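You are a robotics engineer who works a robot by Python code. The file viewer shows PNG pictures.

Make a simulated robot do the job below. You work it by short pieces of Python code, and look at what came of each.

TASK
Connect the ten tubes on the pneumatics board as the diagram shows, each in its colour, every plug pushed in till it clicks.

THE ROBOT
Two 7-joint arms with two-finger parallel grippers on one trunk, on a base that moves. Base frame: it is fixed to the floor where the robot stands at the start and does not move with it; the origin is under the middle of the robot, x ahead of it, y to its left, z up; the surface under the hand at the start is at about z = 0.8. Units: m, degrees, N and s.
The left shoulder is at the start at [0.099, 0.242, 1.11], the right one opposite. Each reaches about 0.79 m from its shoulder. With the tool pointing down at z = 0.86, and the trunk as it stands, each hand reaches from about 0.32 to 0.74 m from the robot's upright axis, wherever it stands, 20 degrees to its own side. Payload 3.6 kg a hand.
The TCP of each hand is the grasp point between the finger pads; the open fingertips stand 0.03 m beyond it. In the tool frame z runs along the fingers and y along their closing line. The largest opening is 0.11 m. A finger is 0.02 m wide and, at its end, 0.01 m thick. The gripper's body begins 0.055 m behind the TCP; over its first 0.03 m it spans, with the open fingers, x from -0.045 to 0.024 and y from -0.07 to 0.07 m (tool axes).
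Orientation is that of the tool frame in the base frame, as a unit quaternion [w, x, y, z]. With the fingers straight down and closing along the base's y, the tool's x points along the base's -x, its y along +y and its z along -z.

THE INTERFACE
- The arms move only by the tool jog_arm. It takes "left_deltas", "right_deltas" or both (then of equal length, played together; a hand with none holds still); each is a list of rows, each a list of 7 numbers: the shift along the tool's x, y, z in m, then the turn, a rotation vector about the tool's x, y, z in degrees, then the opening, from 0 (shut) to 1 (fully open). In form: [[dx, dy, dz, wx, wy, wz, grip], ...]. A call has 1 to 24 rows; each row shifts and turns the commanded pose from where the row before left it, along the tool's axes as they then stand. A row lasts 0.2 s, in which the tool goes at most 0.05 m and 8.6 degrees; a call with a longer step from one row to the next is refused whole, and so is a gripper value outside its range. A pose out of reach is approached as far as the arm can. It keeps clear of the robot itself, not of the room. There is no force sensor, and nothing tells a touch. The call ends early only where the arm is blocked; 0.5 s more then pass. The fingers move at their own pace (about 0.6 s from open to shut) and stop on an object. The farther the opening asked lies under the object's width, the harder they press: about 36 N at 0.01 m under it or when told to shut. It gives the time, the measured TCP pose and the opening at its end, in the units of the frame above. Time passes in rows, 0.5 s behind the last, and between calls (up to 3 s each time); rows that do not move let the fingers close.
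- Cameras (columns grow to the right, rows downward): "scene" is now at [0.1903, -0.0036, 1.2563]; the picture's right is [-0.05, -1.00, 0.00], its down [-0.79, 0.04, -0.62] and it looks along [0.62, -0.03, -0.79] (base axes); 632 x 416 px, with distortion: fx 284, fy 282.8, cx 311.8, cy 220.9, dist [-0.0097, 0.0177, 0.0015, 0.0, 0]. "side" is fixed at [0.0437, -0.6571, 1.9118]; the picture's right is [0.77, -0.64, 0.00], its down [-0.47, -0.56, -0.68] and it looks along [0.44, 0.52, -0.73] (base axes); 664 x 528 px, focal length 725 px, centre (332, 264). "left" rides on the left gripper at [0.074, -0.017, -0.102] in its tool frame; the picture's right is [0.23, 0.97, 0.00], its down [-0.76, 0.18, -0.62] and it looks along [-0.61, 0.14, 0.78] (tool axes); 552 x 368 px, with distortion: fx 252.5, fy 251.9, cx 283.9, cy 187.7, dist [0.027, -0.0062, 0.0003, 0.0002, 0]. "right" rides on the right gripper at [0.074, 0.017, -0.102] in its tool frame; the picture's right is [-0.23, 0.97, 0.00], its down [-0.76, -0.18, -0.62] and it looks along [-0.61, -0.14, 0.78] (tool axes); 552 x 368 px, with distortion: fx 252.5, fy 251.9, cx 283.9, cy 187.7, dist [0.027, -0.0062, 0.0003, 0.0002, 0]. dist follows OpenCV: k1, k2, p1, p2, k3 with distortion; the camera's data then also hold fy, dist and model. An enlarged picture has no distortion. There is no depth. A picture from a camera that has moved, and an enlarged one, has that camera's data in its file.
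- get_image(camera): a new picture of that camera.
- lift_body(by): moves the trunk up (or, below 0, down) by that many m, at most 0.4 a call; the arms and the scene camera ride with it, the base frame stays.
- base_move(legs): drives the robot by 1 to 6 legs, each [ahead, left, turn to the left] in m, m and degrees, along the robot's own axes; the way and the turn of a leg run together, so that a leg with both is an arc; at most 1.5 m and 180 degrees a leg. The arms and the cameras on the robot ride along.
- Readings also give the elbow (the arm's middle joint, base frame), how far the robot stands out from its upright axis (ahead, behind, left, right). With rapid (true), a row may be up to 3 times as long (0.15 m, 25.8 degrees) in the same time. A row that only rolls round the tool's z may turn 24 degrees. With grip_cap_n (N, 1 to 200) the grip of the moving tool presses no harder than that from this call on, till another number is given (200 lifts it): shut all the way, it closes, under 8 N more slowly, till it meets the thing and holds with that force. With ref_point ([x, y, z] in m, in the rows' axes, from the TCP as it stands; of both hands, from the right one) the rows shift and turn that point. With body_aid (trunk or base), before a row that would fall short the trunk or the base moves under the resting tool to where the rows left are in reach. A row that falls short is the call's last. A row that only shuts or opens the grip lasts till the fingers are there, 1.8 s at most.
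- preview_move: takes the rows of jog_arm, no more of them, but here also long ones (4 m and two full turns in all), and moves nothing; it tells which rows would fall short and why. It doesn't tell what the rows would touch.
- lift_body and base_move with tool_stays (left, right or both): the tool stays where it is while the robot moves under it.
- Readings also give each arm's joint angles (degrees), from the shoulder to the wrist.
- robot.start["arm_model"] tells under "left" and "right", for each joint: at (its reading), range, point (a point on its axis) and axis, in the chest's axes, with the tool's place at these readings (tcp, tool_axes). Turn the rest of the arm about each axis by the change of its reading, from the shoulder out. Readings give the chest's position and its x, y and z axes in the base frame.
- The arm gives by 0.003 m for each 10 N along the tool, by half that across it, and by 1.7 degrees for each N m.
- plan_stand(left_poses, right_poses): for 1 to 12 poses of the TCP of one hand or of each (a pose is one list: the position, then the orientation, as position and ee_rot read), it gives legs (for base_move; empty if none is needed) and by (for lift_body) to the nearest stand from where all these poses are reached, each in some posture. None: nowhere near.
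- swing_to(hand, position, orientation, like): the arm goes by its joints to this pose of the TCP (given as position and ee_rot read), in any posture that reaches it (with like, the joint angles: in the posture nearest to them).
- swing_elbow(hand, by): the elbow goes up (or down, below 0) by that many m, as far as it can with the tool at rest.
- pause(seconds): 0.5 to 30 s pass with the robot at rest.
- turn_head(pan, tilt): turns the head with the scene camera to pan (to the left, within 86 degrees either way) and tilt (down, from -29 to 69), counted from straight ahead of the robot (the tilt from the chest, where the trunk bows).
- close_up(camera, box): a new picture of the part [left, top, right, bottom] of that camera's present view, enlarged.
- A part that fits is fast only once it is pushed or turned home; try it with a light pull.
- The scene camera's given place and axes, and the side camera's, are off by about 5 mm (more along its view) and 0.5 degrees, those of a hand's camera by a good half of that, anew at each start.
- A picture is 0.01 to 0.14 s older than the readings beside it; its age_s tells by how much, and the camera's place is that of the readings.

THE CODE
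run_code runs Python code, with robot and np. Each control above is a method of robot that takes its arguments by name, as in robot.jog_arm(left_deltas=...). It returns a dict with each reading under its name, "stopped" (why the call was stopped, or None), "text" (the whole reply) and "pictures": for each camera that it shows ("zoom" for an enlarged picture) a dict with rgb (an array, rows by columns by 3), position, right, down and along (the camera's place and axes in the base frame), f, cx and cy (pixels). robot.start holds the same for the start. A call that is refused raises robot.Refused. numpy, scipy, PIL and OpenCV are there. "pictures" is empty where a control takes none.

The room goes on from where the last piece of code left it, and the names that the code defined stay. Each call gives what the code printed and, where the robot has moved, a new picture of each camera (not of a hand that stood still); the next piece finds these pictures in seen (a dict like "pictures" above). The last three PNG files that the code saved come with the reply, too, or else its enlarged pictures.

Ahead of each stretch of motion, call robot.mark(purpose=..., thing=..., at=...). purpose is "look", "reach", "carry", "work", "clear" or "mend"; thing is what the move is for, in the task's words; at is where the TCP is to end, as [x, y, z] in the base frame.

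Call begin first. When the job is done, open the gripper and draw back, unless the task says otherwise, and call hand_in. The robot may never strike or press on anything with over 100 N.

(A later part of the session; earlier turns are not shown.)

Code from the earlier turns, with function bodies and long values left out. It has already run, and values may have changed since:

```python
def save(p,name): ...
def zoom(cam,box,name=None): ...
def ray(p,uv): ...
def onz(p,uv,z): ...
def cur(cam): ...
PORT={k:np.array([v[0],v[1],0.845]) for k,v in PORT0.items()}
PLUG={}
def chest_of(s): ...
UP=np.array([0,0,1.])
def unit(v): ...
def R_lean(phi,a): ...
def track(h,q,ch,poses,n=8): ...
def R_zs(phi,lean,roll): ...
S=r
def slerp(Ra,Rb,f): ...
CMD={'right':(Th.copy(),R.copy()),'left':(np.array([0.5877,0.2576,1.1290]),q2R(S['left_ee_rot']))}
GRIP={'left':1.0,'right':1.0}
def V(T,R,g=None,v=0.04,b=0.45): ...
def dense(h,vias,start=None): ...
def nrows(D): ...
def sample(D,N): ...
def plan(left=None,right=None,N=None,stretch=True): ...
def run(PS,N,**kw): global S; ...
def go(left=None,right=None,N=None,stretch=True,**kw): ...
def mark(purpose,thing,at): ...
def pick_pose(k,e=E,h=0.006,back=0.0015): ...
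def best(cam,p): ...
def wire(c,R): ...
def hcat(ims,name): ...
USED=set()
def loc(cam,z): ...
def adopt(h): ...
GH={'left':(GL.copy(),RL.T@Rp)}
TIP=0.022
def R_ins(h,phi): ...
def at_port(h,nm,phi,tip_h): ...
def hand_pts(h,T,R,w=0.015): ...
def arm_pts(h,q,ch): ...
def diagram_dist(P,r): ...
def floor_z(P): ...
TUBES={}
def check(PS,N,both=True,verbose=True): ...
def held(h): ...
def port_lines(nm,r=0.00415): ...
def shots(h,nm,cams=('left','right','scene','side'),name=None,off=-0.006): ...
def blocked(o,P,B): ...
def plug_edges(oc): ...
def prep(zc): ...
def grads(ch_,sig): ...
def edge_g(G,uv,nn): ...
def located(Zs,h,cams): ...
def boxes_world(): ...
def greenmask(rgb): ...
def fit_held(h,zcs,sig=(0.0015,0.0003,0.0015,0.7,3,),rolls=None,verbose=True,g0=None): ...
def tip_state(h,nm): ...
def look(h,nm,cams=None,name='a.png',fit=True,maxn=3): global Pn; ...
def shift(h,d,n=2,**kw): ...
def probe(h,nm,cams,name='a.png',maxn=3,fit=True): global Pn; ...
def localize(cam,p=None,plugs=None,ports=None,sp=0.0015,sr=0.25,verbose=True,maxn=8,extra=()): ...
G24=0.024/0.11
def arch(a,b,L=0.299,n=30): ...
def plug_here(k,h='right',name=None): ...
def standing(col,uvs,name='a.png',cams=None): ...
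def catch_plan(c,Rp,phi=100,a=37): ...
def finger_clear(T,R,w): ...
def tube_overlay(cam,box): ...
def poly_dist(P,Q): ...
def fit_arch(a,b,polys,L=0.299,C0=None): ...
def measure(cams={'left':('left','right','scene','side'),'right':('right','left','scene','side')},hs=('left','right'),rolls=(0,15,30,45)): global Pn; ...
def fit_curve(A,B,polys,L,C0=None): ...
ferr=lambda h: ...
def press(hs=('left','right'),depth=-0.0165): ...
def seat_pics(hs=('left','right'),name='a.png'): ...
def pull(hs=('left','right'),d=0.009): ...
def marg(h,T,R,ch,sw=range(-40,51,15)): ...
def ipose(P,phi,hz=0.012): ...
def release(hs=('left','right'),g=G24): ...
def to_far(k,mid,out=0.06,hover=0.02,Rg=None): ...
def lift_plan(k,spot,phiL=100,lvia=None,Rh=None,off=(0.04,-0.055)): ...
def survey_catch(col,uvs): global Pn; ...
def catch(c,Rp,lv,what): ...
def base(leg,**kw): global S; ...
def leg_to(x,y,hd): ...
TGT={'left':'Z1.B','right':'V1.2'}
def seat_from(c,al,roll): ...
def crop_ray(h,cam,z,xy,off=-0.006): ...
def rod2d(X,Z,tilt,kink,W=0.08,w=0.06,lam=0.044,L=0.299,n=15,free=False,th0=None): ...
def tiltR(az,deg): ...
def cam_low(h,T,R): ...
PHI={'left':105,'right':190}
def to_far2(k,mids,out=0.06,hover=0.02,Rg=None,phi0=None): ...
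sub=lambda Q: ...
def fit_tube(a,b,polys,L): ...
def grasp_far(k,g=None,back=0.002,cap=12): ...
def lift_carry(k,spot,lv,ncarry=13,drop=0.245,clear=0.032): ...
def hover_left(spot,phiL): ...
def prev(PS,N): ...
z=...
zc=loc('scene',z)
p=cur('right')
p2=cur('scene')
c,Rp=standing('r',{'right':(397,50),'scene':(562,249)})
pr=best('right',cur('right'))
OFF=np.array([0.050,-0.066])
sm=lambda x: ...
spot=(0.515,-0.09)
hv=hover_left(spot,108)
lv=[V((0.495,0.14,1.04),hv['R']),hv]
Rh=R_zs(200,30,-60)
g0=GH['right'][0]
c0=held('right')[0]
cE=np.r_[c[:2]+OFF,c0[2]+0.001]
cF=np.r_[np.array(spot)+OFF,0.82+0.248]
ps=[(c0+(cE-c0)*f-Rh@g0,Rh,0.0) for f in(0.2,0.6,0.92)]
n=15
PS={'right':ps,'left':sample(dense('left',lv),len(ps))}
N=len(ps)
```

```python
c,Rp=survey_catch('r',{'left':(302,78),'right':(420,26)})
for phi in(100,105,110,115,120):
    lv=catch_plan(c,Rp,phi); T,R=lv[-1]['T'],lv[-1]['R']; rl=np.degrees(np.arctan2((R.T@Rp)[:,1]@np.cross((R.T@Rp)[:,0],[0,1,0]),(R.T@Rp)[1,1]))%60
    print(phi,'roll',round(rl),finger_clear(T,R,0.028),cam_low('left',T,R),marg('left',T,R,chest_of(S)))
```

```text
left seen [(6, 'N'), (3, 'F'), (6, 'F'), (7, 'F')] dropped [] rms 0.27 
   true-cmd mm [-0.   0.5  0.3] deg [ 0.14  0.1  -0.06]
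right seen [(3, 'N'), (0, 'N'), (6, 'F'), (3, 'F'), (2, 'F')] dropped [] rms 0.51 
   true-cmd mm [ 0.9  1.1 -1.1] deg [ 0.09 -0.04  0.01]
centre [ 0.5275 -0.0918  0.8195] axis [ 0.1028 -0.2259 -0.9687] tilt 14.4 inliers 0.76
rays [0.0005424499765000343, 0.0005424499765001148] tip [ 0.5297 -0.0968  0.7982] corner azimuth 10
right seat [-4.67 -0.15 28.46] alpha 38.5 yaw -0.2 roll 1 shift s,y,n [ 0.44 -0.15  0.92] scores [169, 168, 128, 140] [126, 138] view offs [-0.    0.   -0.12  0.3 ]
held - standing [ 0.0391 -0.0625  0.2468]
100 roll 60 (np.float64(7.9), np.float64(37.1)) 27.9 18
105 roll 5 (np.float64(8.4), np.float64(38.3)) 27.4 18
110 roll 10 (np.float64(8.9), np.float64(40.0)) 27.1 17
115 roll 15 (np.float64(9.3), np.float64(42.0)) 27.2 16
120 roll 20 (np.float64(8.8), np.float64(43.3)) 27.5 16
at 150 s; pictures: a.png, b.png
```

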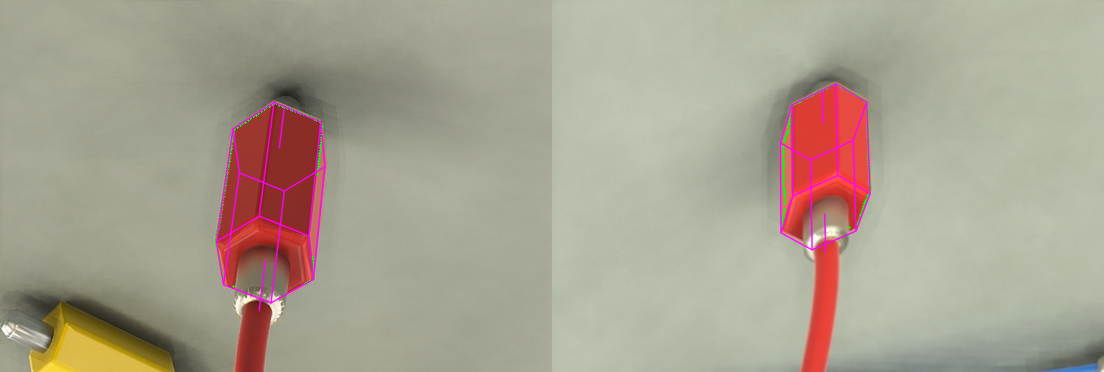

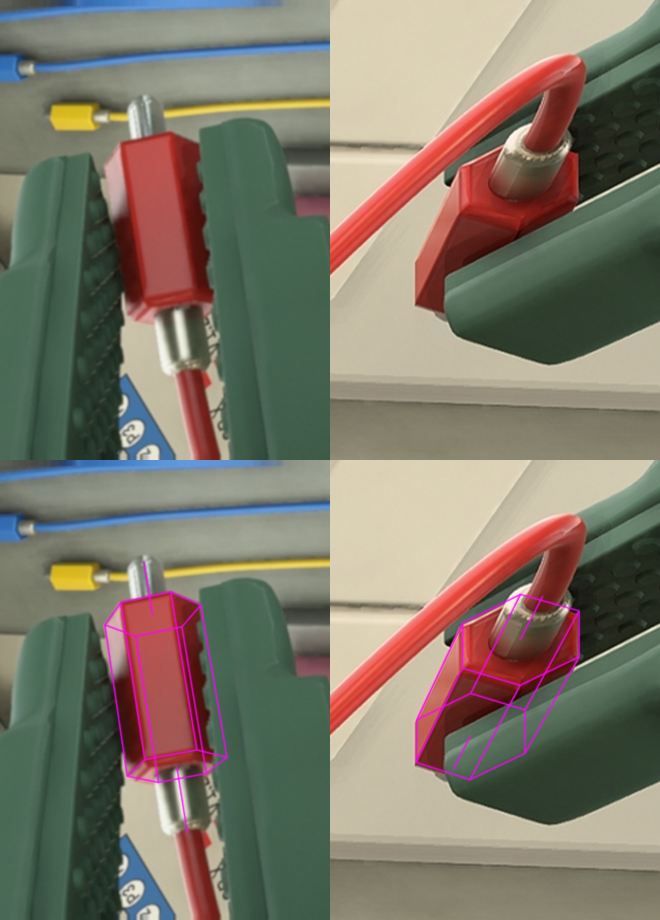

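```python
lv=catch_plan(c,Rp,128,36); T,R=lv[-1]['T'],lv[-1]['R']
print(finger_clear(T,R,0.028),cam_low('left',T,R),marg('left',T,R,chest_of(S)))
PS,N=plan(lv); o=check(PS,N); prev(PS,N)
q=np.radians(S['left_joint angles']); ch=chest_of(S); q1=track('left',q,ch,[('a',lv[0]['T'],lv[0]['R']),('b',T,R)])
P,r=arm_pts('left',q1,ch); print(np.round(P,3),np.round((P[:,2]-r-floor_z(P))*1000), min((np.linalg.norm(P[:,None]-C[None],axis=2)-r[:,None]).min() for C in TUBES.values()))
```

```text
(np.float64(8.0), np.float64(46.3)) 31.1 13
hands apart min 145 | ferrules apart max 254 end 254 | left: over things -4 diagram 255 tubes 127 | right: over things 242 diagram 387 tubes 337
rows 7 every row is in reach
  a          err   0.0 margin   17 q [ 71  -6 -87  98  45 -75  74] elbow [0.43 0.35 0.95]
  b          err   0.0 margin   14 q [ 67  -9 -86  90  41 -70  67] elbow [0.42 0.33 0.93]
[[0.418 0.331 0.931]
 [0.42  0.29  0.935]
 [0.422 0.249 0.939]
 [0.424 0.207 0.942]
 [0.426 0.166 0.946]
 [0.429 0.125 0.95 ]
 [0.431 0.084 0.953]
 [0.433 0.043 0.957]
 [0.268 0.371 1.037]
 [0.318 0.357 1.002]
 [0.368 0.344 0.967]] [ 63.  77.  81.  84.  88.  92.  95.  99. 987. 952. 917.] 0.053216871915085034
at 150 s; pictures: scene, side
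```

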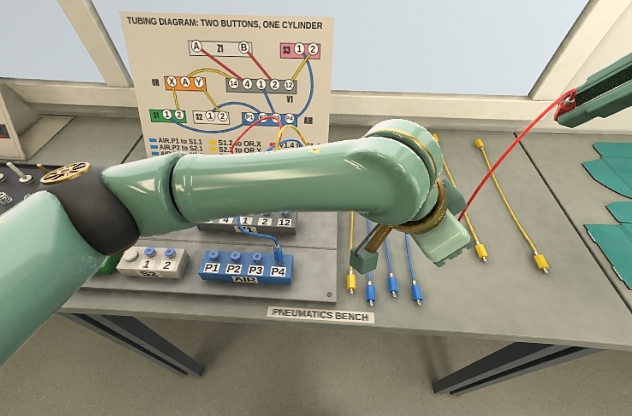

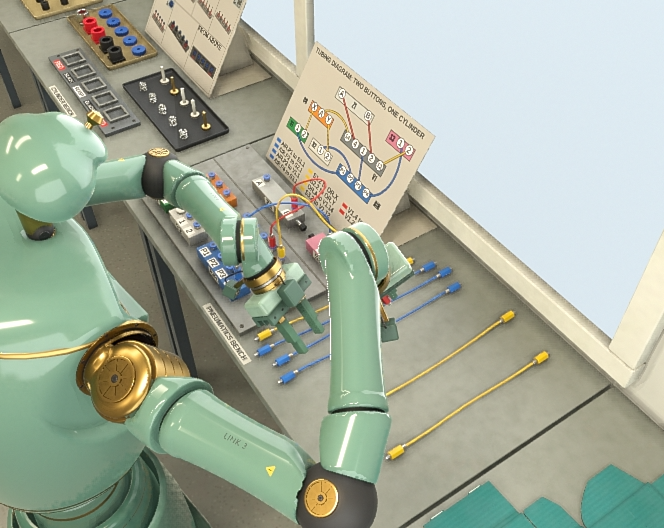

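```python
catch(c,Rp,lv,'free plug of the second red tube')
```

```text
rows 7 t 151.6
left: at [0.518, -0.077, 0.8364] off [ 1.5 -0.8  1.5] mm 0.36 deg w 0.0288 q [ 70  -9 -89  90  42 -68  71] elbow [0.4269, 0.3313, 0.942]
left seat [ 0.3   0.01 24.19] alpha 36.8 yaw 0.9 roll 87 shift s,y,n [ 0.22  0.01 -0.83] scores [132] [191] view offs [ 0. -0.]
grip None 152.3
left: at [0.5179, -0.0758, 0.8364] off [1.4 0.4 1.5] mm 0.28 deg w 0.0117 q [ 70  -9 -89  90  42 -68  71] elbow [0.4245, 0.3334, 0.9452]
left seat [-0.14  0.12 24.24] alpha 36.6 yaw 0.7 roll 32 shift s,y,n [ 0.01  0.12 -0.44] scores [52, 57, 60, 59] [99] view offs [ 0. -0.]
at 152 s; pictures: scene, left, side, a.png
```

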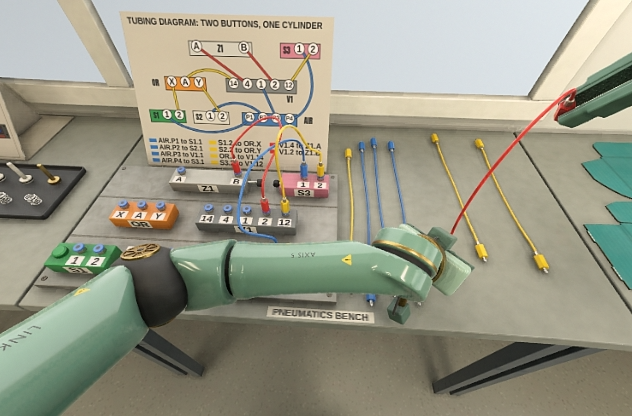

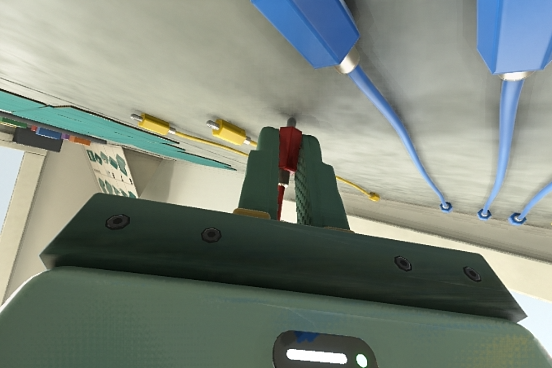

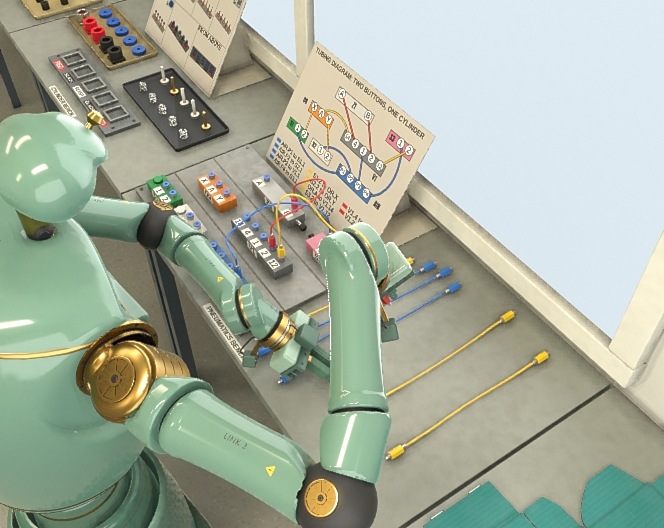

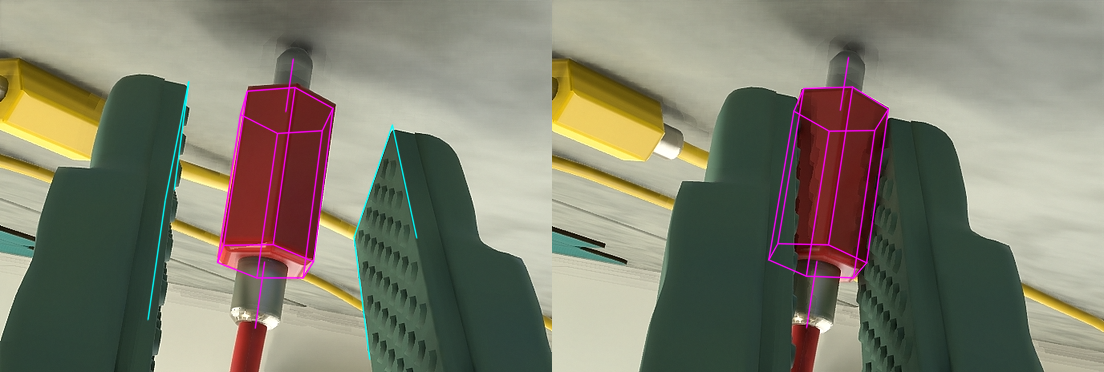

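```python
def endcheck(tl,tr,phL,phR,ch=None,hz=-0.01,verbose=True):
    ch=ch or chest_of(S); L=at_port('left',tl,phL,hz); R=at_port('right',tr,phR,hz)
    PS={'left':[(L[0],L[1],0.2)],'right':[(R[0],R[1],0.2)]}; o=check(PS,1,verbose=False)[0]
    if verbose: print(phL,phR,'apart %.0f | left floor %.0f diag %.0f tubes %.0f | right floor %.0f tubes %.0f'%(o[0],o[2],o[3],o[4],o[5],o[7]),'margins',marg('left',*L,ch),marg('right',*R,ch))
    return o
for phL,phR in[(90,175),(95,180),(100,185),(105,190),(95,170),(85,165)]: endcheck('Z1.A','V1.4',phL,phR)
```

```text
90 175 apart 96 | left floor 2 diag 62 tubes 109 | right floor 3 tubes -3 margins 31 12
95 180 apart 96 | left floor 2 diag 62 tubes 107 | right floor 3 tubes -0 margins 40 14
100 185 apart 97 | left floor 2 diag 63 tubes 106 | right floor 3 tubes -4 margins 44 16
105 190 apart 99 | left floor 2 diag 63 tubes 104 | right floor 3 tubes -8 margins 47 19
95 170 apart 85 | left floor 2 diag 62 tubes 107 | right floor 3 tubes -3 margins 40 9
85 165 apart 89 | left floor 2 diag 58 tubes 110 | right floor 3 tubes -1 margins 16 7
at 152 s; pictures: none, as the robot has not moved
```

```python
def plan2(lv,rv):
    for a,b in zip(lv,rv): b['b']=a['b']
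    Dl,Dr=dense('left',lv),dense('right',rv); assert len(Dl[1])==len(Dr[1])
    cost=np.r_[0,np.cumsum(np.maximum(np.diff(Dl[1]),np.diff(Dr[1])))]
    Dl=(Dl[0],cost,Dl[2]); Dr=(Dr[0],cost,Dr[2]); N=nrows(Dl)
    return {'left':sample(Dl,N),'right':sample(Dr,N)},N
def carry_vias(mids,hz=0.012,above=0.06):
    """mids: (left xyz, right xyz, share of the turn)"""
    L=at_port('left',TGT['left'],PHI['left'],hz); R=at_port('right',TGT['right'],PHI['right'],hz); Rl,Rr=CMD['left'][1],CMD['right'][1]
    lv=[V(a,slerp(Rl,L[1],f)) for a,b,f in mids]+[V(L[0]+UP*above,L[1]),V(*L,v=0.022)]
    rv=[V(b,slerp(Rr,R[1],f)) for a,b,f in mids]+[V(R[0]+UP*above,R[1]),V(*R,v=0.022)]
    return lv,rv
def table(PS,N,o,step=1):
    for i in range(0,N,step): print(i,*[np.round(PS[h][i][0],3) for h in PS],np.round(o[i]).astype(int))
TGT={'left':'Z1.A','right':'V1.4'}; PHI={'left':98,'right':182}
lv,rv=carry_vias([((0.52,-0.055,0.93),(0.55,-0.16,1.10),0.05),((0.56,0.05,1.07),(0.53,-0.11,1.10),0.4),((0.68,0.39,1.07),(0.58,0.26,1.07),0.95)])
PS,N=plan2(lv,rv); o=check(PS,N); table(PS,N,o); prev(PS,N)
```

```text
hands apart min 74 | ferrules apart max 238 end 159 | left: over things 16 diagram 77 tubes 38 | right: over things 25 diagram 181 tubes 16
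0 [ 0.517 -0.072  0.854] [ 0.552 -0.163  1.092] [162 238  16 258 132 244 388 337]
1 [ 0.519 -0.064  0.891] [ 0.551 -0.161  1.096] [141 208  53 268 144 248 389 336]
2 [ 0.523 -0.05   0.926] [ 0.549 -0.157  1.098] [123 181  88 277 150 251 389 333]
3 [ 0.529 -0.031  0.959] [ 0.545 -0.149  1.1  ] [108 159 121 282 135 252 388 326]
4 [ 0.537 -0.01   0.99 ] [ 0.541 -0.139  1.1  ] [ 91 143 151 284 121 253 386 317]
5 [0.546 0.013 1.019] [ 0.538 -0.127  1.1  ] [ 81 133 165 282 111 253 383 307]
6 [0.557 0.043 1.04 ] [ 0.536 -0.104  1.099] [ 78 131 189 275  97 253 372 286]
7 [0.569 0.076 1.054] [ 0.538 -0.074  1.097] [ 77 131 205 267  87 251 356 258]
8 [0.582 0.111 1.063] [ 0.541 -0.04   1.094] [ 77 131 186 259  85 249 338 226]
9 [0.594 0.147 1.068] [ 0.545 -0.003  1.091] [ 76 132 190 254  57 247 321 192]
10 [0.607 0.183 1.07 ] [0.55  0.035 1.088] [ 76 133 192 247  38 244 307 158]
11 [0.619 0.218 1.07 ] [0.555 0.073 1.085] [ 75 133 192 240  40 242 295 124]
12 [0.632 0.253 1.07 ] [0.56  0.11  1.082] [ 74 133 192 233  56 201 288  94]
13 [0.644 0.287 1.068] [0.565 0.148 1.078] [ 74 135 190 224  82 197 285  69]
14 [0.658 0.321 1.065] [0.571 0.185 1.071] [ 75 136 187 214 112 191 281  56]
15 [0.673 0.355 1.058] [0.577 0.222 1.061] [ 76 139 180 201 132 182 274  45]
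16 [0.689 0.386 1.044] [0.584 0.256 1.045] [ 80 143 166 183 136 167 264  52]
17 [0.708 0.405 1.017] [0.592 0.276 1.017] [ 85 149 139 156 130 139 246  48]
18 [0.723 0.413 0.986] [0.598 0.285 0.986] [ 91 154 107 128 118 108 225  29]
19 [0.733 0.418 0.958] [0.602 0.291 0.958] [ 95 158  79 106 112  80 209  26]
20 [0.736 0.42  0.935] [0.604 0.293 0.935] [ 96 159  56  92 108  57 196  22]
21 [0.736 0.42  0.914] [0.604 0.293 0.914] [ 96 159  35  82 106  36 186  18]
22 [0.736 0.42  0.903] [0.604 0.293 0.903] [ 96 159  25  77 106  25 181  16]
rows 23 every row is in reach
at 152 s; pictures: scene, side
```

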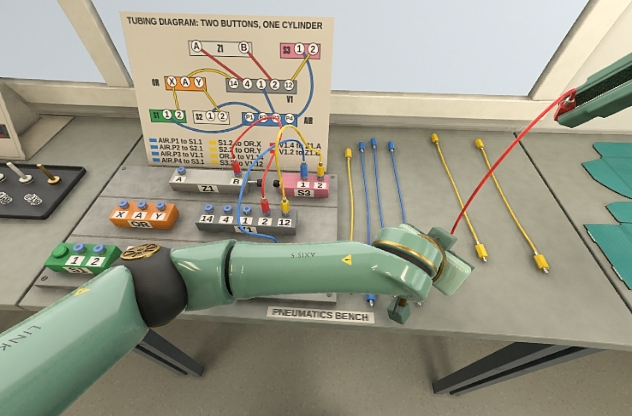

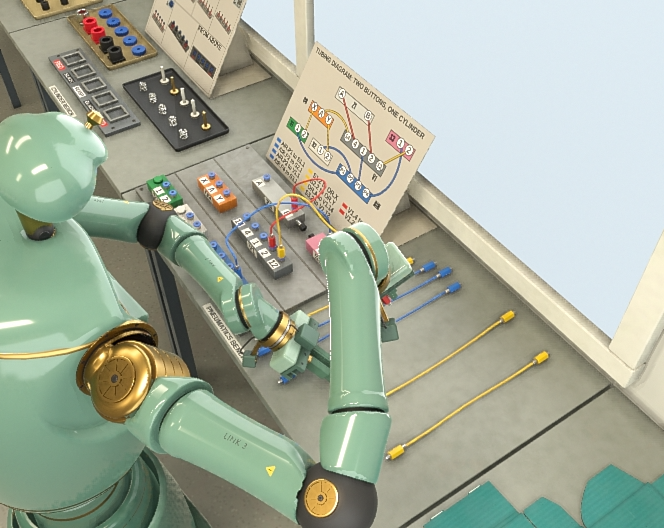

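```python
mark('carry','red tube to V1.4 and Z1.A',rv[-1]['T']); run(PS,N); measure()
```

```text
rows 23 t 157.3
left: at [0.7362, 0.42, 0.9049] off [ 0.3 -0.   1.6] mm 0.22 deg w 0.0117 q [  83   30  -51   49  126 -106  -37] elbow [0.4302, 0.5458, 1.0284]
right: at [0.6015, 0.2961, 0.9043] off [-2.1  3.4  1. ] mm 0.41 deg w 0.014 q [ 120  -14 -117   86   92  -82  134] elbow [0.4738, 0.027, 1.181]
left seen ['OR.Y', 'Z1.A', 'V1.14'] dropped [] rms 0.23 
   true-cmd mm [-0.6  0.  -0.4] deg [ 0.01 -0.13  0.19]
right seen [(3, 'F'), (6, 'F'), 'V1.4', 'V1.1', 'V1.14', 'OR.Y', 'Z1.A'] dropped [] rms 0.4 
   true-cmd mm [-2.3  2.8 -0.5] deg [ 0.06 -0.04  0.29]
left seat [ 0.54  0.07 23.67] alpha 33.5 yaw 0.2 roll 28 shift s,y,n [-0.06  0.07 -0.89] scores [172, 192, 188, 188] [87, 101, 0, 105] view offs [-0.   -0.   -0.03 -0.05 -0.    0.    0.07 -0.24]
    left Z1.A tip - port mm [-0.6 -0.3 11.7] axis [ 0.002 -0.055 -0.998]
right seat [-4.46  0.01 27.98] alpha 38.4 yaw -0.0 roll 1 shift s,y,n [-0.24  0.01 -0.46] scores [195, 195, 168, 194] [144, 169, 0, 1] view offs [-0.    0.    0.07 -0.2  -0.   -0.   -0.12  0.01]
    right V1.4 tip - port mm [-2.8  3.1 11.8] axis [ 0.001  0.003 -1.   ]
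at 157 s; pictures: scene, right, left, side, a.png, b.png
```

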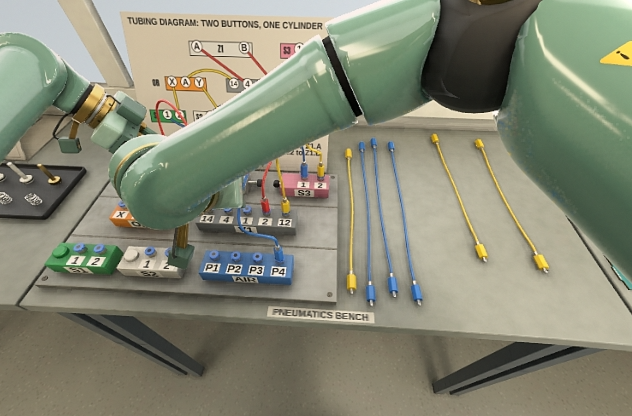

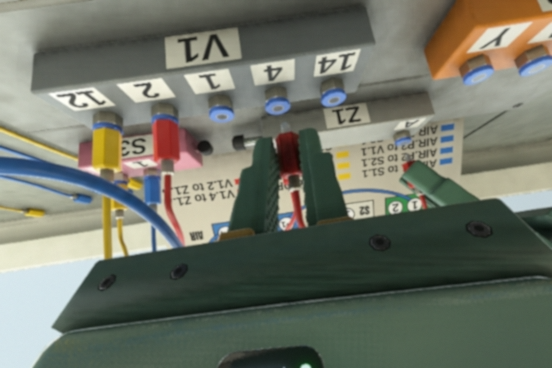

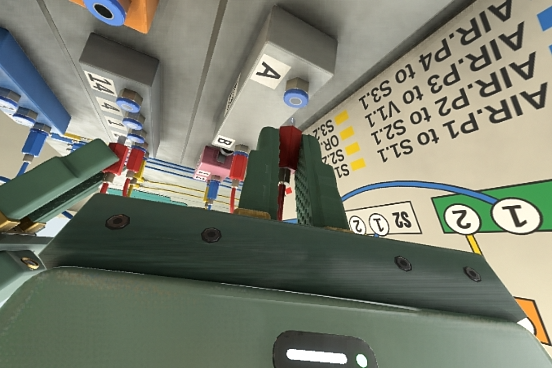

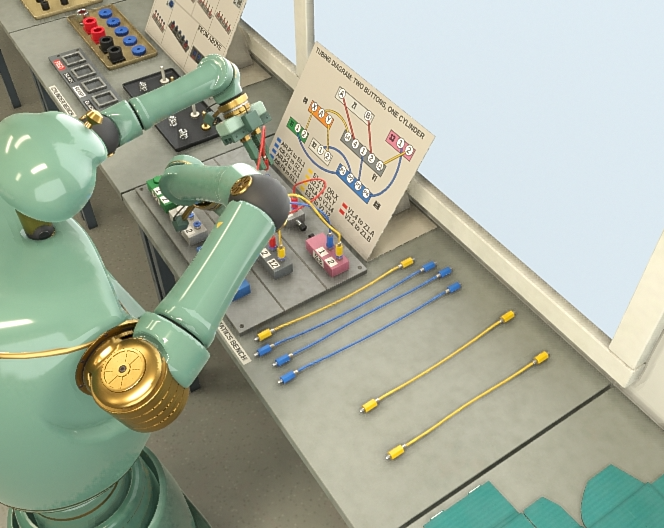

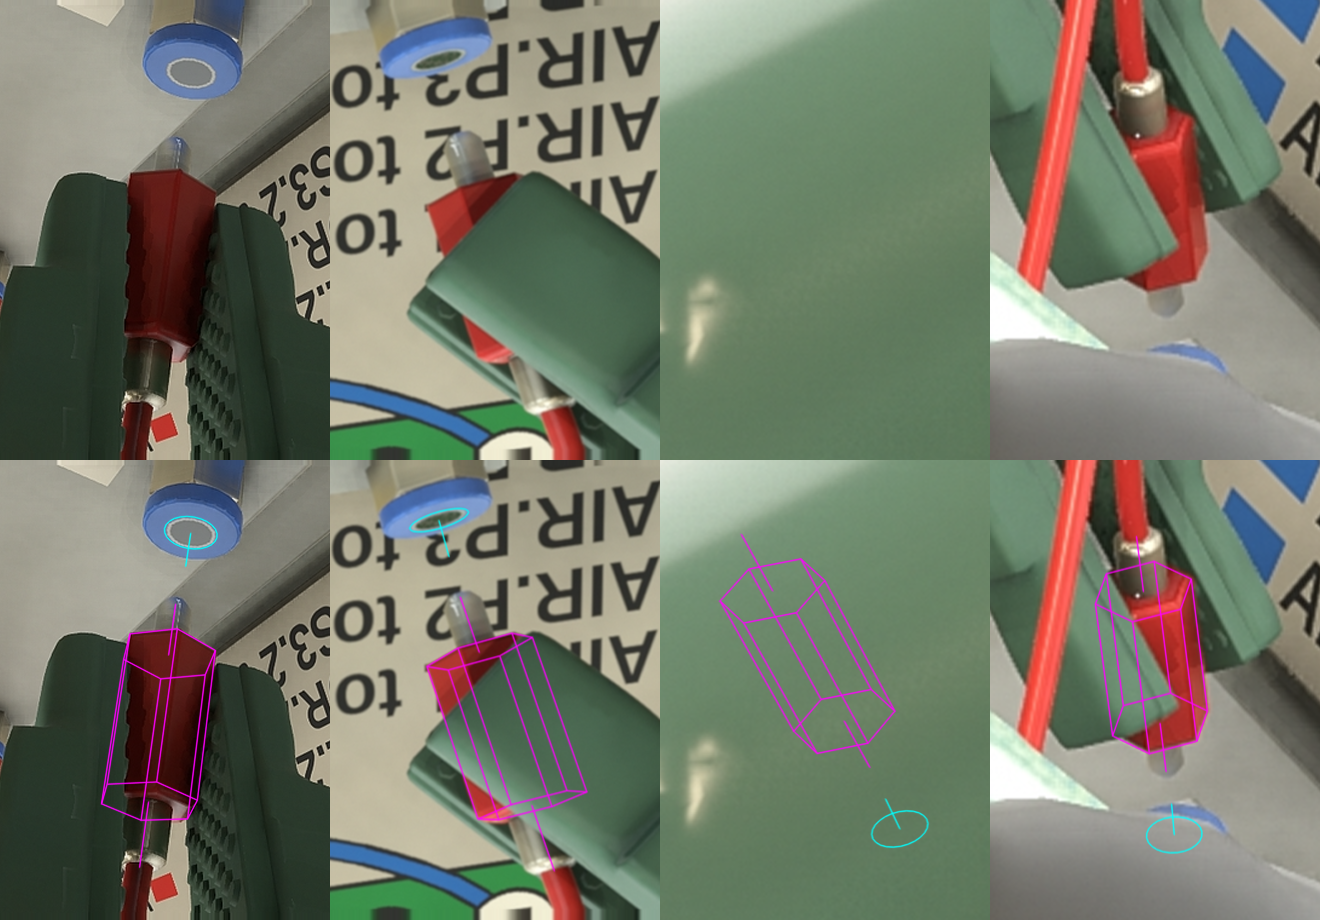

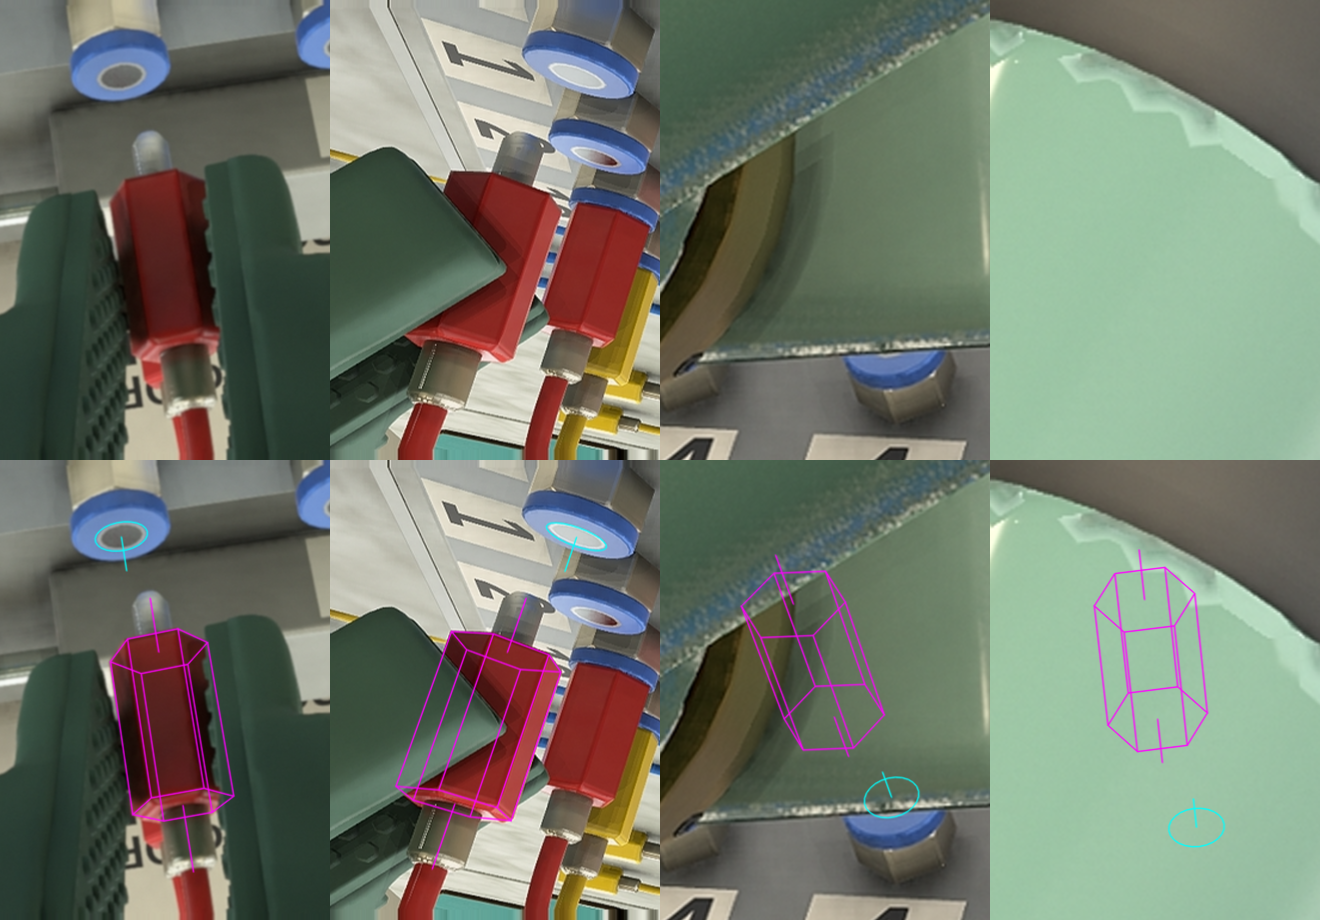

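```python
def press(hs=('left','right'),depth=-0.0165):
    vs={}; v2={}
    for h in hs:
        T1,R1=at_port(h,TGT[h],PHI[h],0.003); T0,_=at_port(h,TGT[h],PHI[h],-0.0025); T2,_=at_port(h,TGT[h],PHI[h],depth)
        vs[h]=[V(T1,R1,v=0.006,b=0.15),V(T0,R1,v=0.004)]; v2[h]=[V(T2,R1,v=0.004)]; USED.add(TGT[h])
    mark('work','press the plugs home in '+' and '.join(TGT[h] for h in hs),T2)
    go(**vs); go(**v2,grip_cap_n=200)
press(); seat_pics()
```

```text
rows 4 t 158.6
left: at [0.7372, 0.4176, 0.8912] off [ 1.  -0.5  1.7] mm 0.66 deg w 0.0117 q [  83   28  -52   48  124 -107  -38] elbow [0.434, 0.5412, 1.0247]
right: at [0.6049, 0.293, 0.8901] off [0.8 0.4 1.5] mm 0.48 deg w 0.014 q [ 116  -13 -116   86   90  -84  134] elbow [0.4794, 0.0282, 1.1592]
rows 5 t 159.9
left: at [0.7371, 0.4173, 0.8836] off [ 0.9 -0.8  8.1] mm 0.60 deg w 0.0117 q [  82   28  -51   48  123 -105  -40] elbow [0.4358, 0.5389, 1.0208]
right: at [0.6047, 0.2922, 0.8821] off [ 0.6 -0.4  7.5] mm 1.07 deg w 0.0138 q [ 115  -14 -117   85   88  -84  135] elbow [0.4781, 0.0276, 1.1558]
left seen ['OR.Y', 'V1.14'] dropped [] rms 0.2 
   true-cmd mm [0.5 0.7 6.2] deg [-0.26  0.04 -0.23]
     left Z1.A tip - port mm [  0.4   0.5 -10.3]
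right seen ['V1.1', 'V1.14', 'OR.Y'] dropped [] rms 0.2 
   true-cmd mm [0.2 0.1 6.2] deg [ 0.36 -0.07 -0.26]
     right V1.4 tip - port mm [  0.3   0.2 -10.3]
at 160 s; pictures: scene, right, left, side, a.png
```

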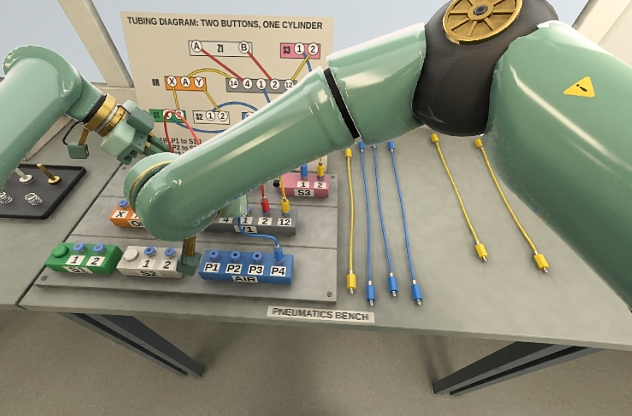

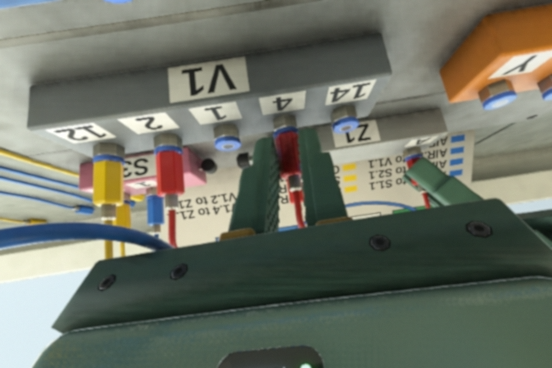

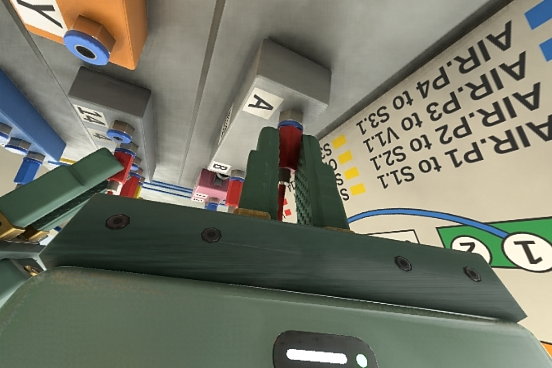

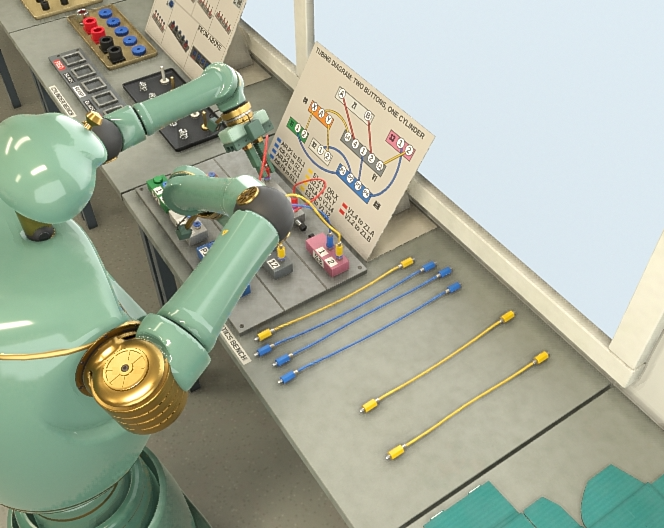

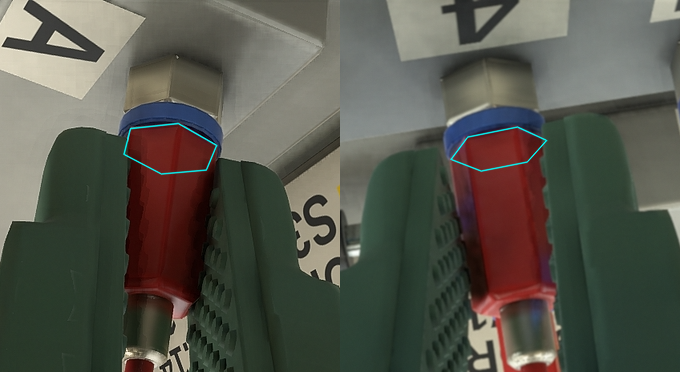

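```python
pull(); seat_pics()
```

```text
rows 3 t 160.8
left: at [0.7375, 0.417, 0.8837] off [ 1.3 -1.1 -0.8] mm 0.62 deg w 0.0117 q [  82   28  -52   48  123 -106  -38] elbow [0.4365, 0.5394, 1.0221]
right: at [0.6052, 0.2924, 0.882] off [ 1.1 -0.2 -1.6] mm 0.51 deg w 0.0138 q [ 116  -13 -116   85   90  -84  134] elbow [0.4794, 0.0271, 1.1572]
left seen ['OR.Y', 'V1.14'] dropped [] rms 0.16 
   true-cmd mm [-0.1 -0.3 -2.5] deg [-0.08  0.01 -0.24]
     left Z1.A tip - port mm [ -0.2  -0.4 -10. ]
right seen ['V1.1', 'V1.14', 'OR.Y'] dropped [] rms 0.19 
   true-cmd mm [ 0.4  0.2 -2.7] deg [ 0.1   0.01 -0.21]
     right V1.4 tip - port mm [  0.4   0.2 -10.2]
at 161 s; pictures: scene, side, a.png
```

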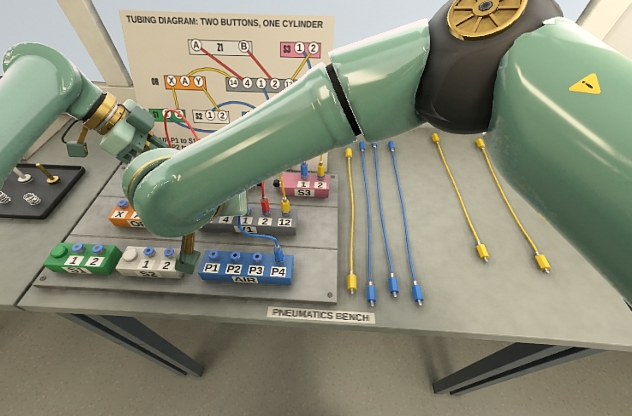

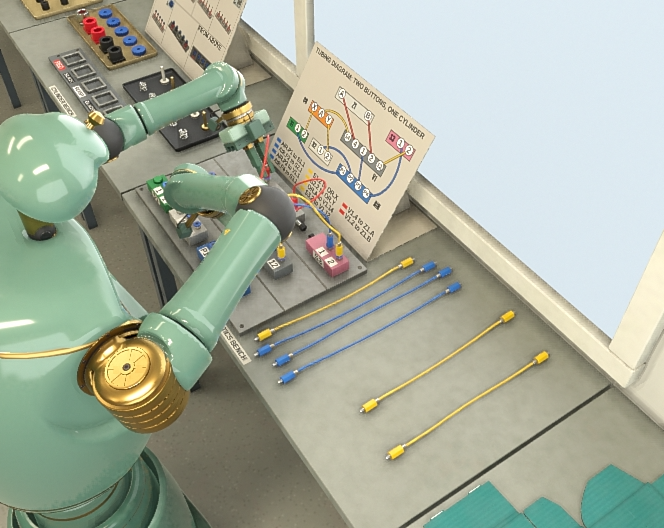

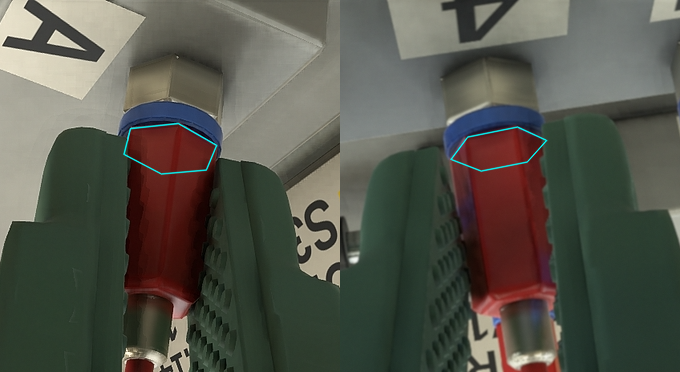

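```python
def karch(a,b,L,kaz,kink=42,n=36,sag=0.0):
    A=PORT[a]+UP*0.052; B=PORT[b]+UP*0.034; t=np.linspace(0,1,n)[:,None]; kz=np.radians(kaz); kk=np.radians(kink)
    d=np.array([np.cos(kz)*np.sin(kk),np.sin(kz)*np.sin(kk),np.cos(kk)]); e=unit(UP+0.3*np.array([np.cos(kz),np.sin(kz),0]))
    f=lambda k:(1-t)**3*A+3*(1-t)**2*t*(A+d*k)+3*(1-t)*t**2*(B+e*k)+t**3*B
    ks=np.linspace(0.02,0.3,60); C=f(np.interp(L-0.018,[np.linalg.norm(np.diff(f(k),axis=0),axis=1).sum() for k in ks],ks))
    return np.vstack([PORT[a]+UP*0.012,PORT[a]+UP*0.022,PORT[a]+UP*0.034,PORT[a]+UP*0.043,C,PORT[b]+UP*0.022,PORT[b]+UP*0.012])
TUBES['R2']=karch('V1.4','Z1.A',0.299,39)
def pen(h,nm,phi,tubes,al=37,hz=-0.01):
    R=R_lean(phi,al); T=PORT[nm]+UP*(hz+TIP)-R@np.array([-0.003,0,0.026]); out={}
    for k_,C in tubes.items():
        d=1
        for up in(0,0.03,0.06):
            P,r=hand_pts(h,T+UP*up,R,0.02); d=min(d,(np.linalg.norm(P[:,None]-C[None],axis=2)-r[:,None]-0.002).min())
        if d<0.02: out[k_]=int(d*1000)
    return out,T,R
def apart(L,R):
    a=hand_pts('left',*L,0.02); b=hand_pts('right',*R,0.02); return int((np.linalg.norm(a[0][:,None]-b[0][None],axis=2)-a[1][:,None]-b[1][None]).min()*1000)
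ch=chest_of(S)
T2=dict(TUBES,Y2=karch('V1.14','OR.A',0.299,50),B3=karch('P3','V1.1',0.347,55))
for h,nm,phis in(('left','V1.1',range(105,181,15)),('right','P3',range(175,251,15)),('right','V1.14',range(170,231,15)),('left','OR.A',range(90,136,15)),('left','OR.Y',range(90,166,15))):
    for phi in phis:
        o,T,R=pen(h,nm,phi,{k_:v for k_,v in T2.items() if k_!={'V1.1':'B3','P3':'B3','V1.14':'Y2','OR.A':'Y2'}.get(nm)}); print(h,nm,phi,o,marg(h,T,R,ch))
for pl in(120,135,150):
    print(pl,[(pr,apart(ipose(PORT['V1.1'],pl),ipose(PORT['P3'],pr))) for pr in(185,200,215,230,245)])
```

```text
left V1.1 105 {'B4': 9, 'R2': -7, 'Y2': -4} 42
left V1.1 120 {'B4': 5, 'R2': -5, 'Y2': -6} 34
left V1.1 135 {'B4': 0, 'R1': 17, 'R2': 0, 'Y2': 11} 28
left V1.1 150 {'B4': -4, 'R1': 13, 'R2': 4} 24
left V1.1 165 {'B4': -9, 'R1': 9, 'R2': 6} 23
left V1.1 180 {'Y1': 14, 'B4': -5, 'R1': 6, 'R2': 8} 25
right P3 175 {'B4': 2} 7
right P3 190 {'B4': 0} 23
right P3 205 {'B4': -5} 21
right P3 220 {'B4': -8} 18
right P3 235 {'B4': -5} 19
right P3 250 {'B4': -3} 22
right V1.14 170 {'B4': 19, 'R2': 7, 'B3': -8} 2
right V1.14 185 {'B4': 1, 'R2': 3, 'B3': -14} 9
right V1.14 200 {'B4': -11, 'R2': 0, 'B3': -12} 16
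right V1.14 215 {'B4': -6, 'R2': -1, 'B3': -23} 21
right V1.14 230 {'Y1': 18, 'B4': -12, 'R1': 11, 'R2': -5, 'B3': -13} 26
left OR.A 90 {} 32
left OR.A 105 {} 42
left OR.A 120 {} 49
left OR.A 135 {} 40
left OR.Y 90 {'Y2': -15} 34
left OR.Y 105 {'Y2': -14} 44
left OR.Y 120 {'Y2': -3} 44
left OR.Y 135 {'Y2': 0} 36
left OR.Y 150 {'Y2': 4} 29
left OR.Y 165 {'Y2': 6} 24
120 [(185, 27), (200, 43), (215, 54), (230, 54), (245, 50)]
135 [(185, 13), (200, 26), (215, 37), (230, 41), (245, 35)]
150 [(185, 8), (200, 14), (215, 20), (230, 25), (245, 23)]
at 161 s; pictures: none, as the robot has not moved
```

```python
k=(6,'F')
def next_far(k,mids,lmids,gr=0.020/0.11,out=0.06,dry=True,what=''):
    G0=dict(GRIP); C0=dict(CMD)
    if dry:
        for h in GRIP: GRIP[h]=gr
    else: release(g=gr)
    rv=to_far2(k,mids,out=out); rv[2]['g']=G24
    Tl,Rl=CMD['left']; lv=[V(Tl-Rl[:,2]*0.07,Rl,v=0.025)]+[V(m,Rl if R is None else R) for m,R in lmids]
    PS,N=plan(lv,rv,stretch=('right',))
    if dry: o=check(PS,N); table(PS,N,o,2); prev(PS,N); GRIP.update(G0); return
    mark('reach',what,rv[-1]['T']); run(PS,N)
    localize('right',maxn=5); adopt('right'); return plug_here(k,name='a.png')
mids=[((0.54,0.27,1.04),0.03),((0.58,0.05,1.06),0.35),((0.75,-0.13,0.98),0.8)]; lm=[((0.68,0.47,1.04),None),((0.56,0.36,1.08),R_lean(108,38))]
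next_far(k,mids,lm)
```

```text
hands apart min 102 | ferrules apart max 665 end 665 | left: over things 15 diagram 70 tubes 7 | right: over things 9 diagram 183 tubes 10
0 [0.735 0.424 0.894] [0.596 0.292 0.893] [102 169  15  70   7  15 183  10]
2 [0.729 0.449 0.936] [0.568 0.289 0.938] [138 205  57  98  18  60 228  11]
4 [0.703 0.464 0.996] [0.549 0.273 1.007] [155 222 117 152  43 128 277  50]
6 [0.654 0.444 1.046] [0.551 0.214 1.042] [162 228 166 217  72 160 285  49]
8 [0.6   0.397 1.067] [0.561 0.152 1.051] [162 224 188 269  98 166 273  54]
10 [0.56 0.36 1.08] [0.577 0.095 1.052] [168 243 202 307 128 165 257  87]
12 [0.56 0.36 1.08] [0.599 0.046 1.047] [222 292 202 307 128 196 240 120]
14 [0.56 0.36 1.08] [0.627 0.003 1.037] [276 339 202 307 128 185 223 150]
16 [0.56 0.36 1.08] [ 0.66  -0.034  1.022] [320 386 202 307 128 171 207 174]
18 [0.56 0.36 1.08] [ 0.694 -0.07   1.006] [349 434 202 307 128 156 199 184]
20 [0.56 0.36 1.08] [ 0.729 -0.105  0.987] [381 484 202 307 128 139 200 196]
22 [0.56 0.36 1.08] [ 0.767 -0.138  0.962] [416 536 202 307 128 118 204 201]
24 [0.56 0.36 1.08] [ 0.81  -0.166  0.927] [450 592 202 307 128  86 200 213]
26 [0.56 0.36 1.08] [ 0.85  -0.189  0.881] [485 647 202 307 128  45 210 236]
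28 [0.56 0.36 1.08] [ 0.858 -0.191  0.845] [494 665 202 307 128   9 211 237]
rows 29 every row is in reach
at 161 s; pictures: scene, side
```

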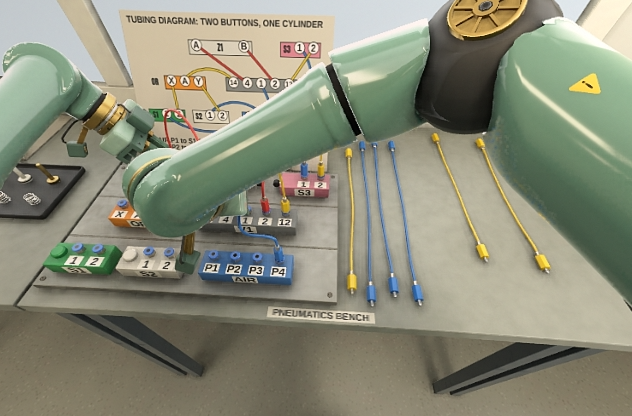

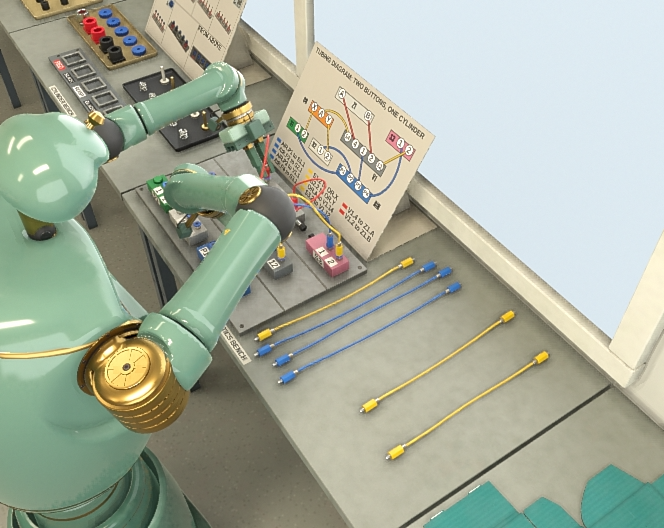

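```python
def next_far(k,mids,lmids,gr=0.020/0.11,out=0.06,dry=True,what='',Rg=None):
    G0=dict(GRIP); C0=dict(CMD)
    for h in GRIP: GRIP[h]=gr; CMD[h]=(CMD[h][0]-UP*0.002,CMD[h][1])
    rel={h:[(CMD[h][0],CMD[h][1],gr)]*3 for h in CMD}
    rv=to_far2(k,mids,out=out,Rg=Rg); rv[2]['g']=G24
    Tl,Rl=CMD['left']; lv=[V(Tl-Rl[:,2]*0.07,Rl,v=0.025)]+[V(m,Rl if R is None else R) for m,R in lmids]
    PS,N=plan(lv,rv,stretch=('right',)); GRIP.update(G0); CMD.update(C0)
    PS={h:rel[h]+PS[h] for h in PS}; N+=3
    if dry: o=check(PS,N); table(PS,N,o,2); prev(PS,N); return
    n1=max(N-24,7)
    mark('clear','let go of the plugs in '+' and '.join(TGT.values()),PS['right'][n1-1][0]); run({h:PS[h][:n1] for h in PS},n1)
    mark('reach',what,rv[-1]['T']); run({h:PS[h][n1:] for h in PS},N-n1)
    localize('right',maxn=5); adopt('right'); return plug_here(k,name='a.png')
g=next_far(k,mids,lm,dry=False,what='far plug of a yellow tube')
```

```text
rows 8 t 163.5
left: at [0.7029, 0.4635, 0.9959] off [-0.3 -0.3  1.1] mm 0.58 deg w 0.0197 q [  90   39  -51   60  138 -121  -23] elbow [0.4138, 0.5872, 1.0654]
right: at [0.5491, 0.2738, 1.0063] off [0.3 0.  0.6] mm 0.41 deg w 0.0205 q [ 133   -8 -106  100  107  -94  135] elbow [0.4552, -0.0008, 1.2523]
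rows 24 t 168.8
left: at [0.5603, 0.3594, 1.0802] off [ 0.3 -0.6  0.2] mm 0.39 deg w 0.0197 q [  90   56  -50  112  138 -101   14] elbow [0.3492, 0.6507, 1.085]
right: at [0.8574, -0.1945, 0.8472] off [-0.6 -3.2  1.9] mm 0.26 deg w 0.0228 q [  97   41 -110   61   56  -31 -108] elbow [0.4513, -0.2546, 1.0717]
right seen [(7, 'F'), (2, 'F')] dropped [(6, 'F')] rms 0.06 
   true-cmd mm [ 1.4 -3.4  2.1] deg [-0.15 -0.08 -0.23]
(6, 'F') moved mm [0.4 0.3] deg -0.2 inl 0.95
at 169 s; pictures: scene, right, left, side, a.png
```

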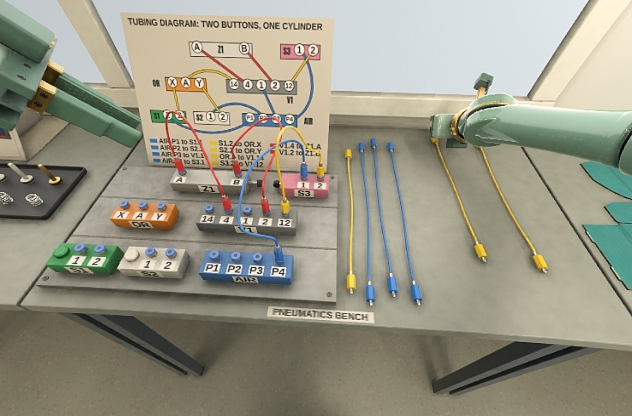

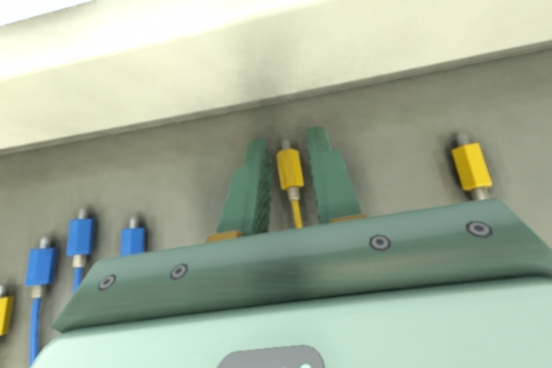

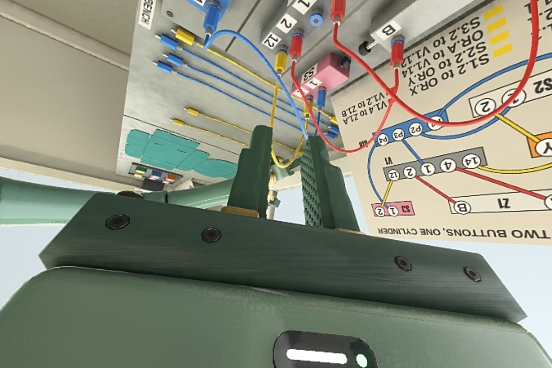

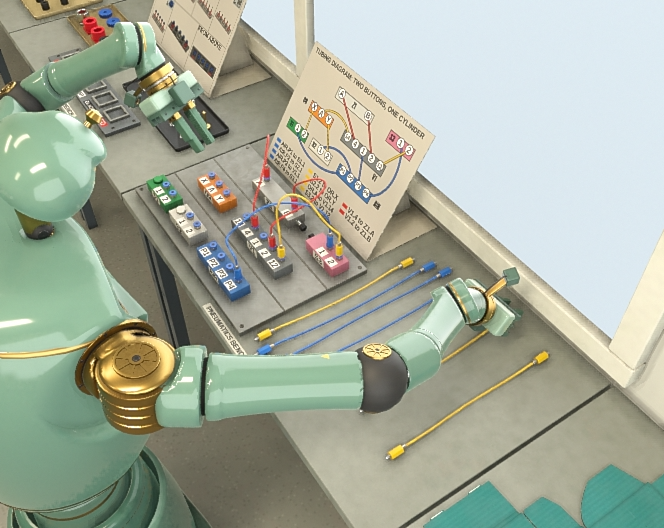

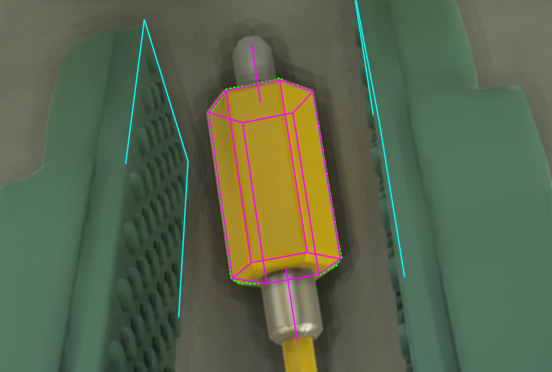

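```python
zs=zoom('scene',[140,90,340,240]); zd=zoom('side',[200,120,360,260]); hcat([zs['rgb'],zd['rgb']],'b.png')
cs,cd=best('scene',zs),best('side',zd); cl=best('left',cur('left'))
mark('reach','far plug of a yellow tube',pick_pose(k)[0]); grasp_far(k,g)
```

```text
rows 4 t 169.9
right: at [0.8556, -0.1891, 0.827] off [-2.3  1.8  1.7] mm 0.37 deg w 0.0229 q [  94   40 -109   60   51  -30 -105] elbow [0.4514, -0.2513, 1.0583]
grip None 171.1
right: at [0.8553, -0.1887, 0.8269] off [-2.6  2.2  1.6] mm 0.47 deg w 0.0145 q [  94   40 -108   60   50  -30 -104] elbow [0.4518, -0.2518, 1.0604]
right seat [-3.58 -0.04 27.86] alpha 38.0 yaw -0.8 roll -3 shift s,y,n [ 0.26 -0.04 -0.38] scores [88, 87, 85, 81] [144] view offs [-0. -0.]
at 171 s; pictures: scene, right, side, b.png, a.png
```

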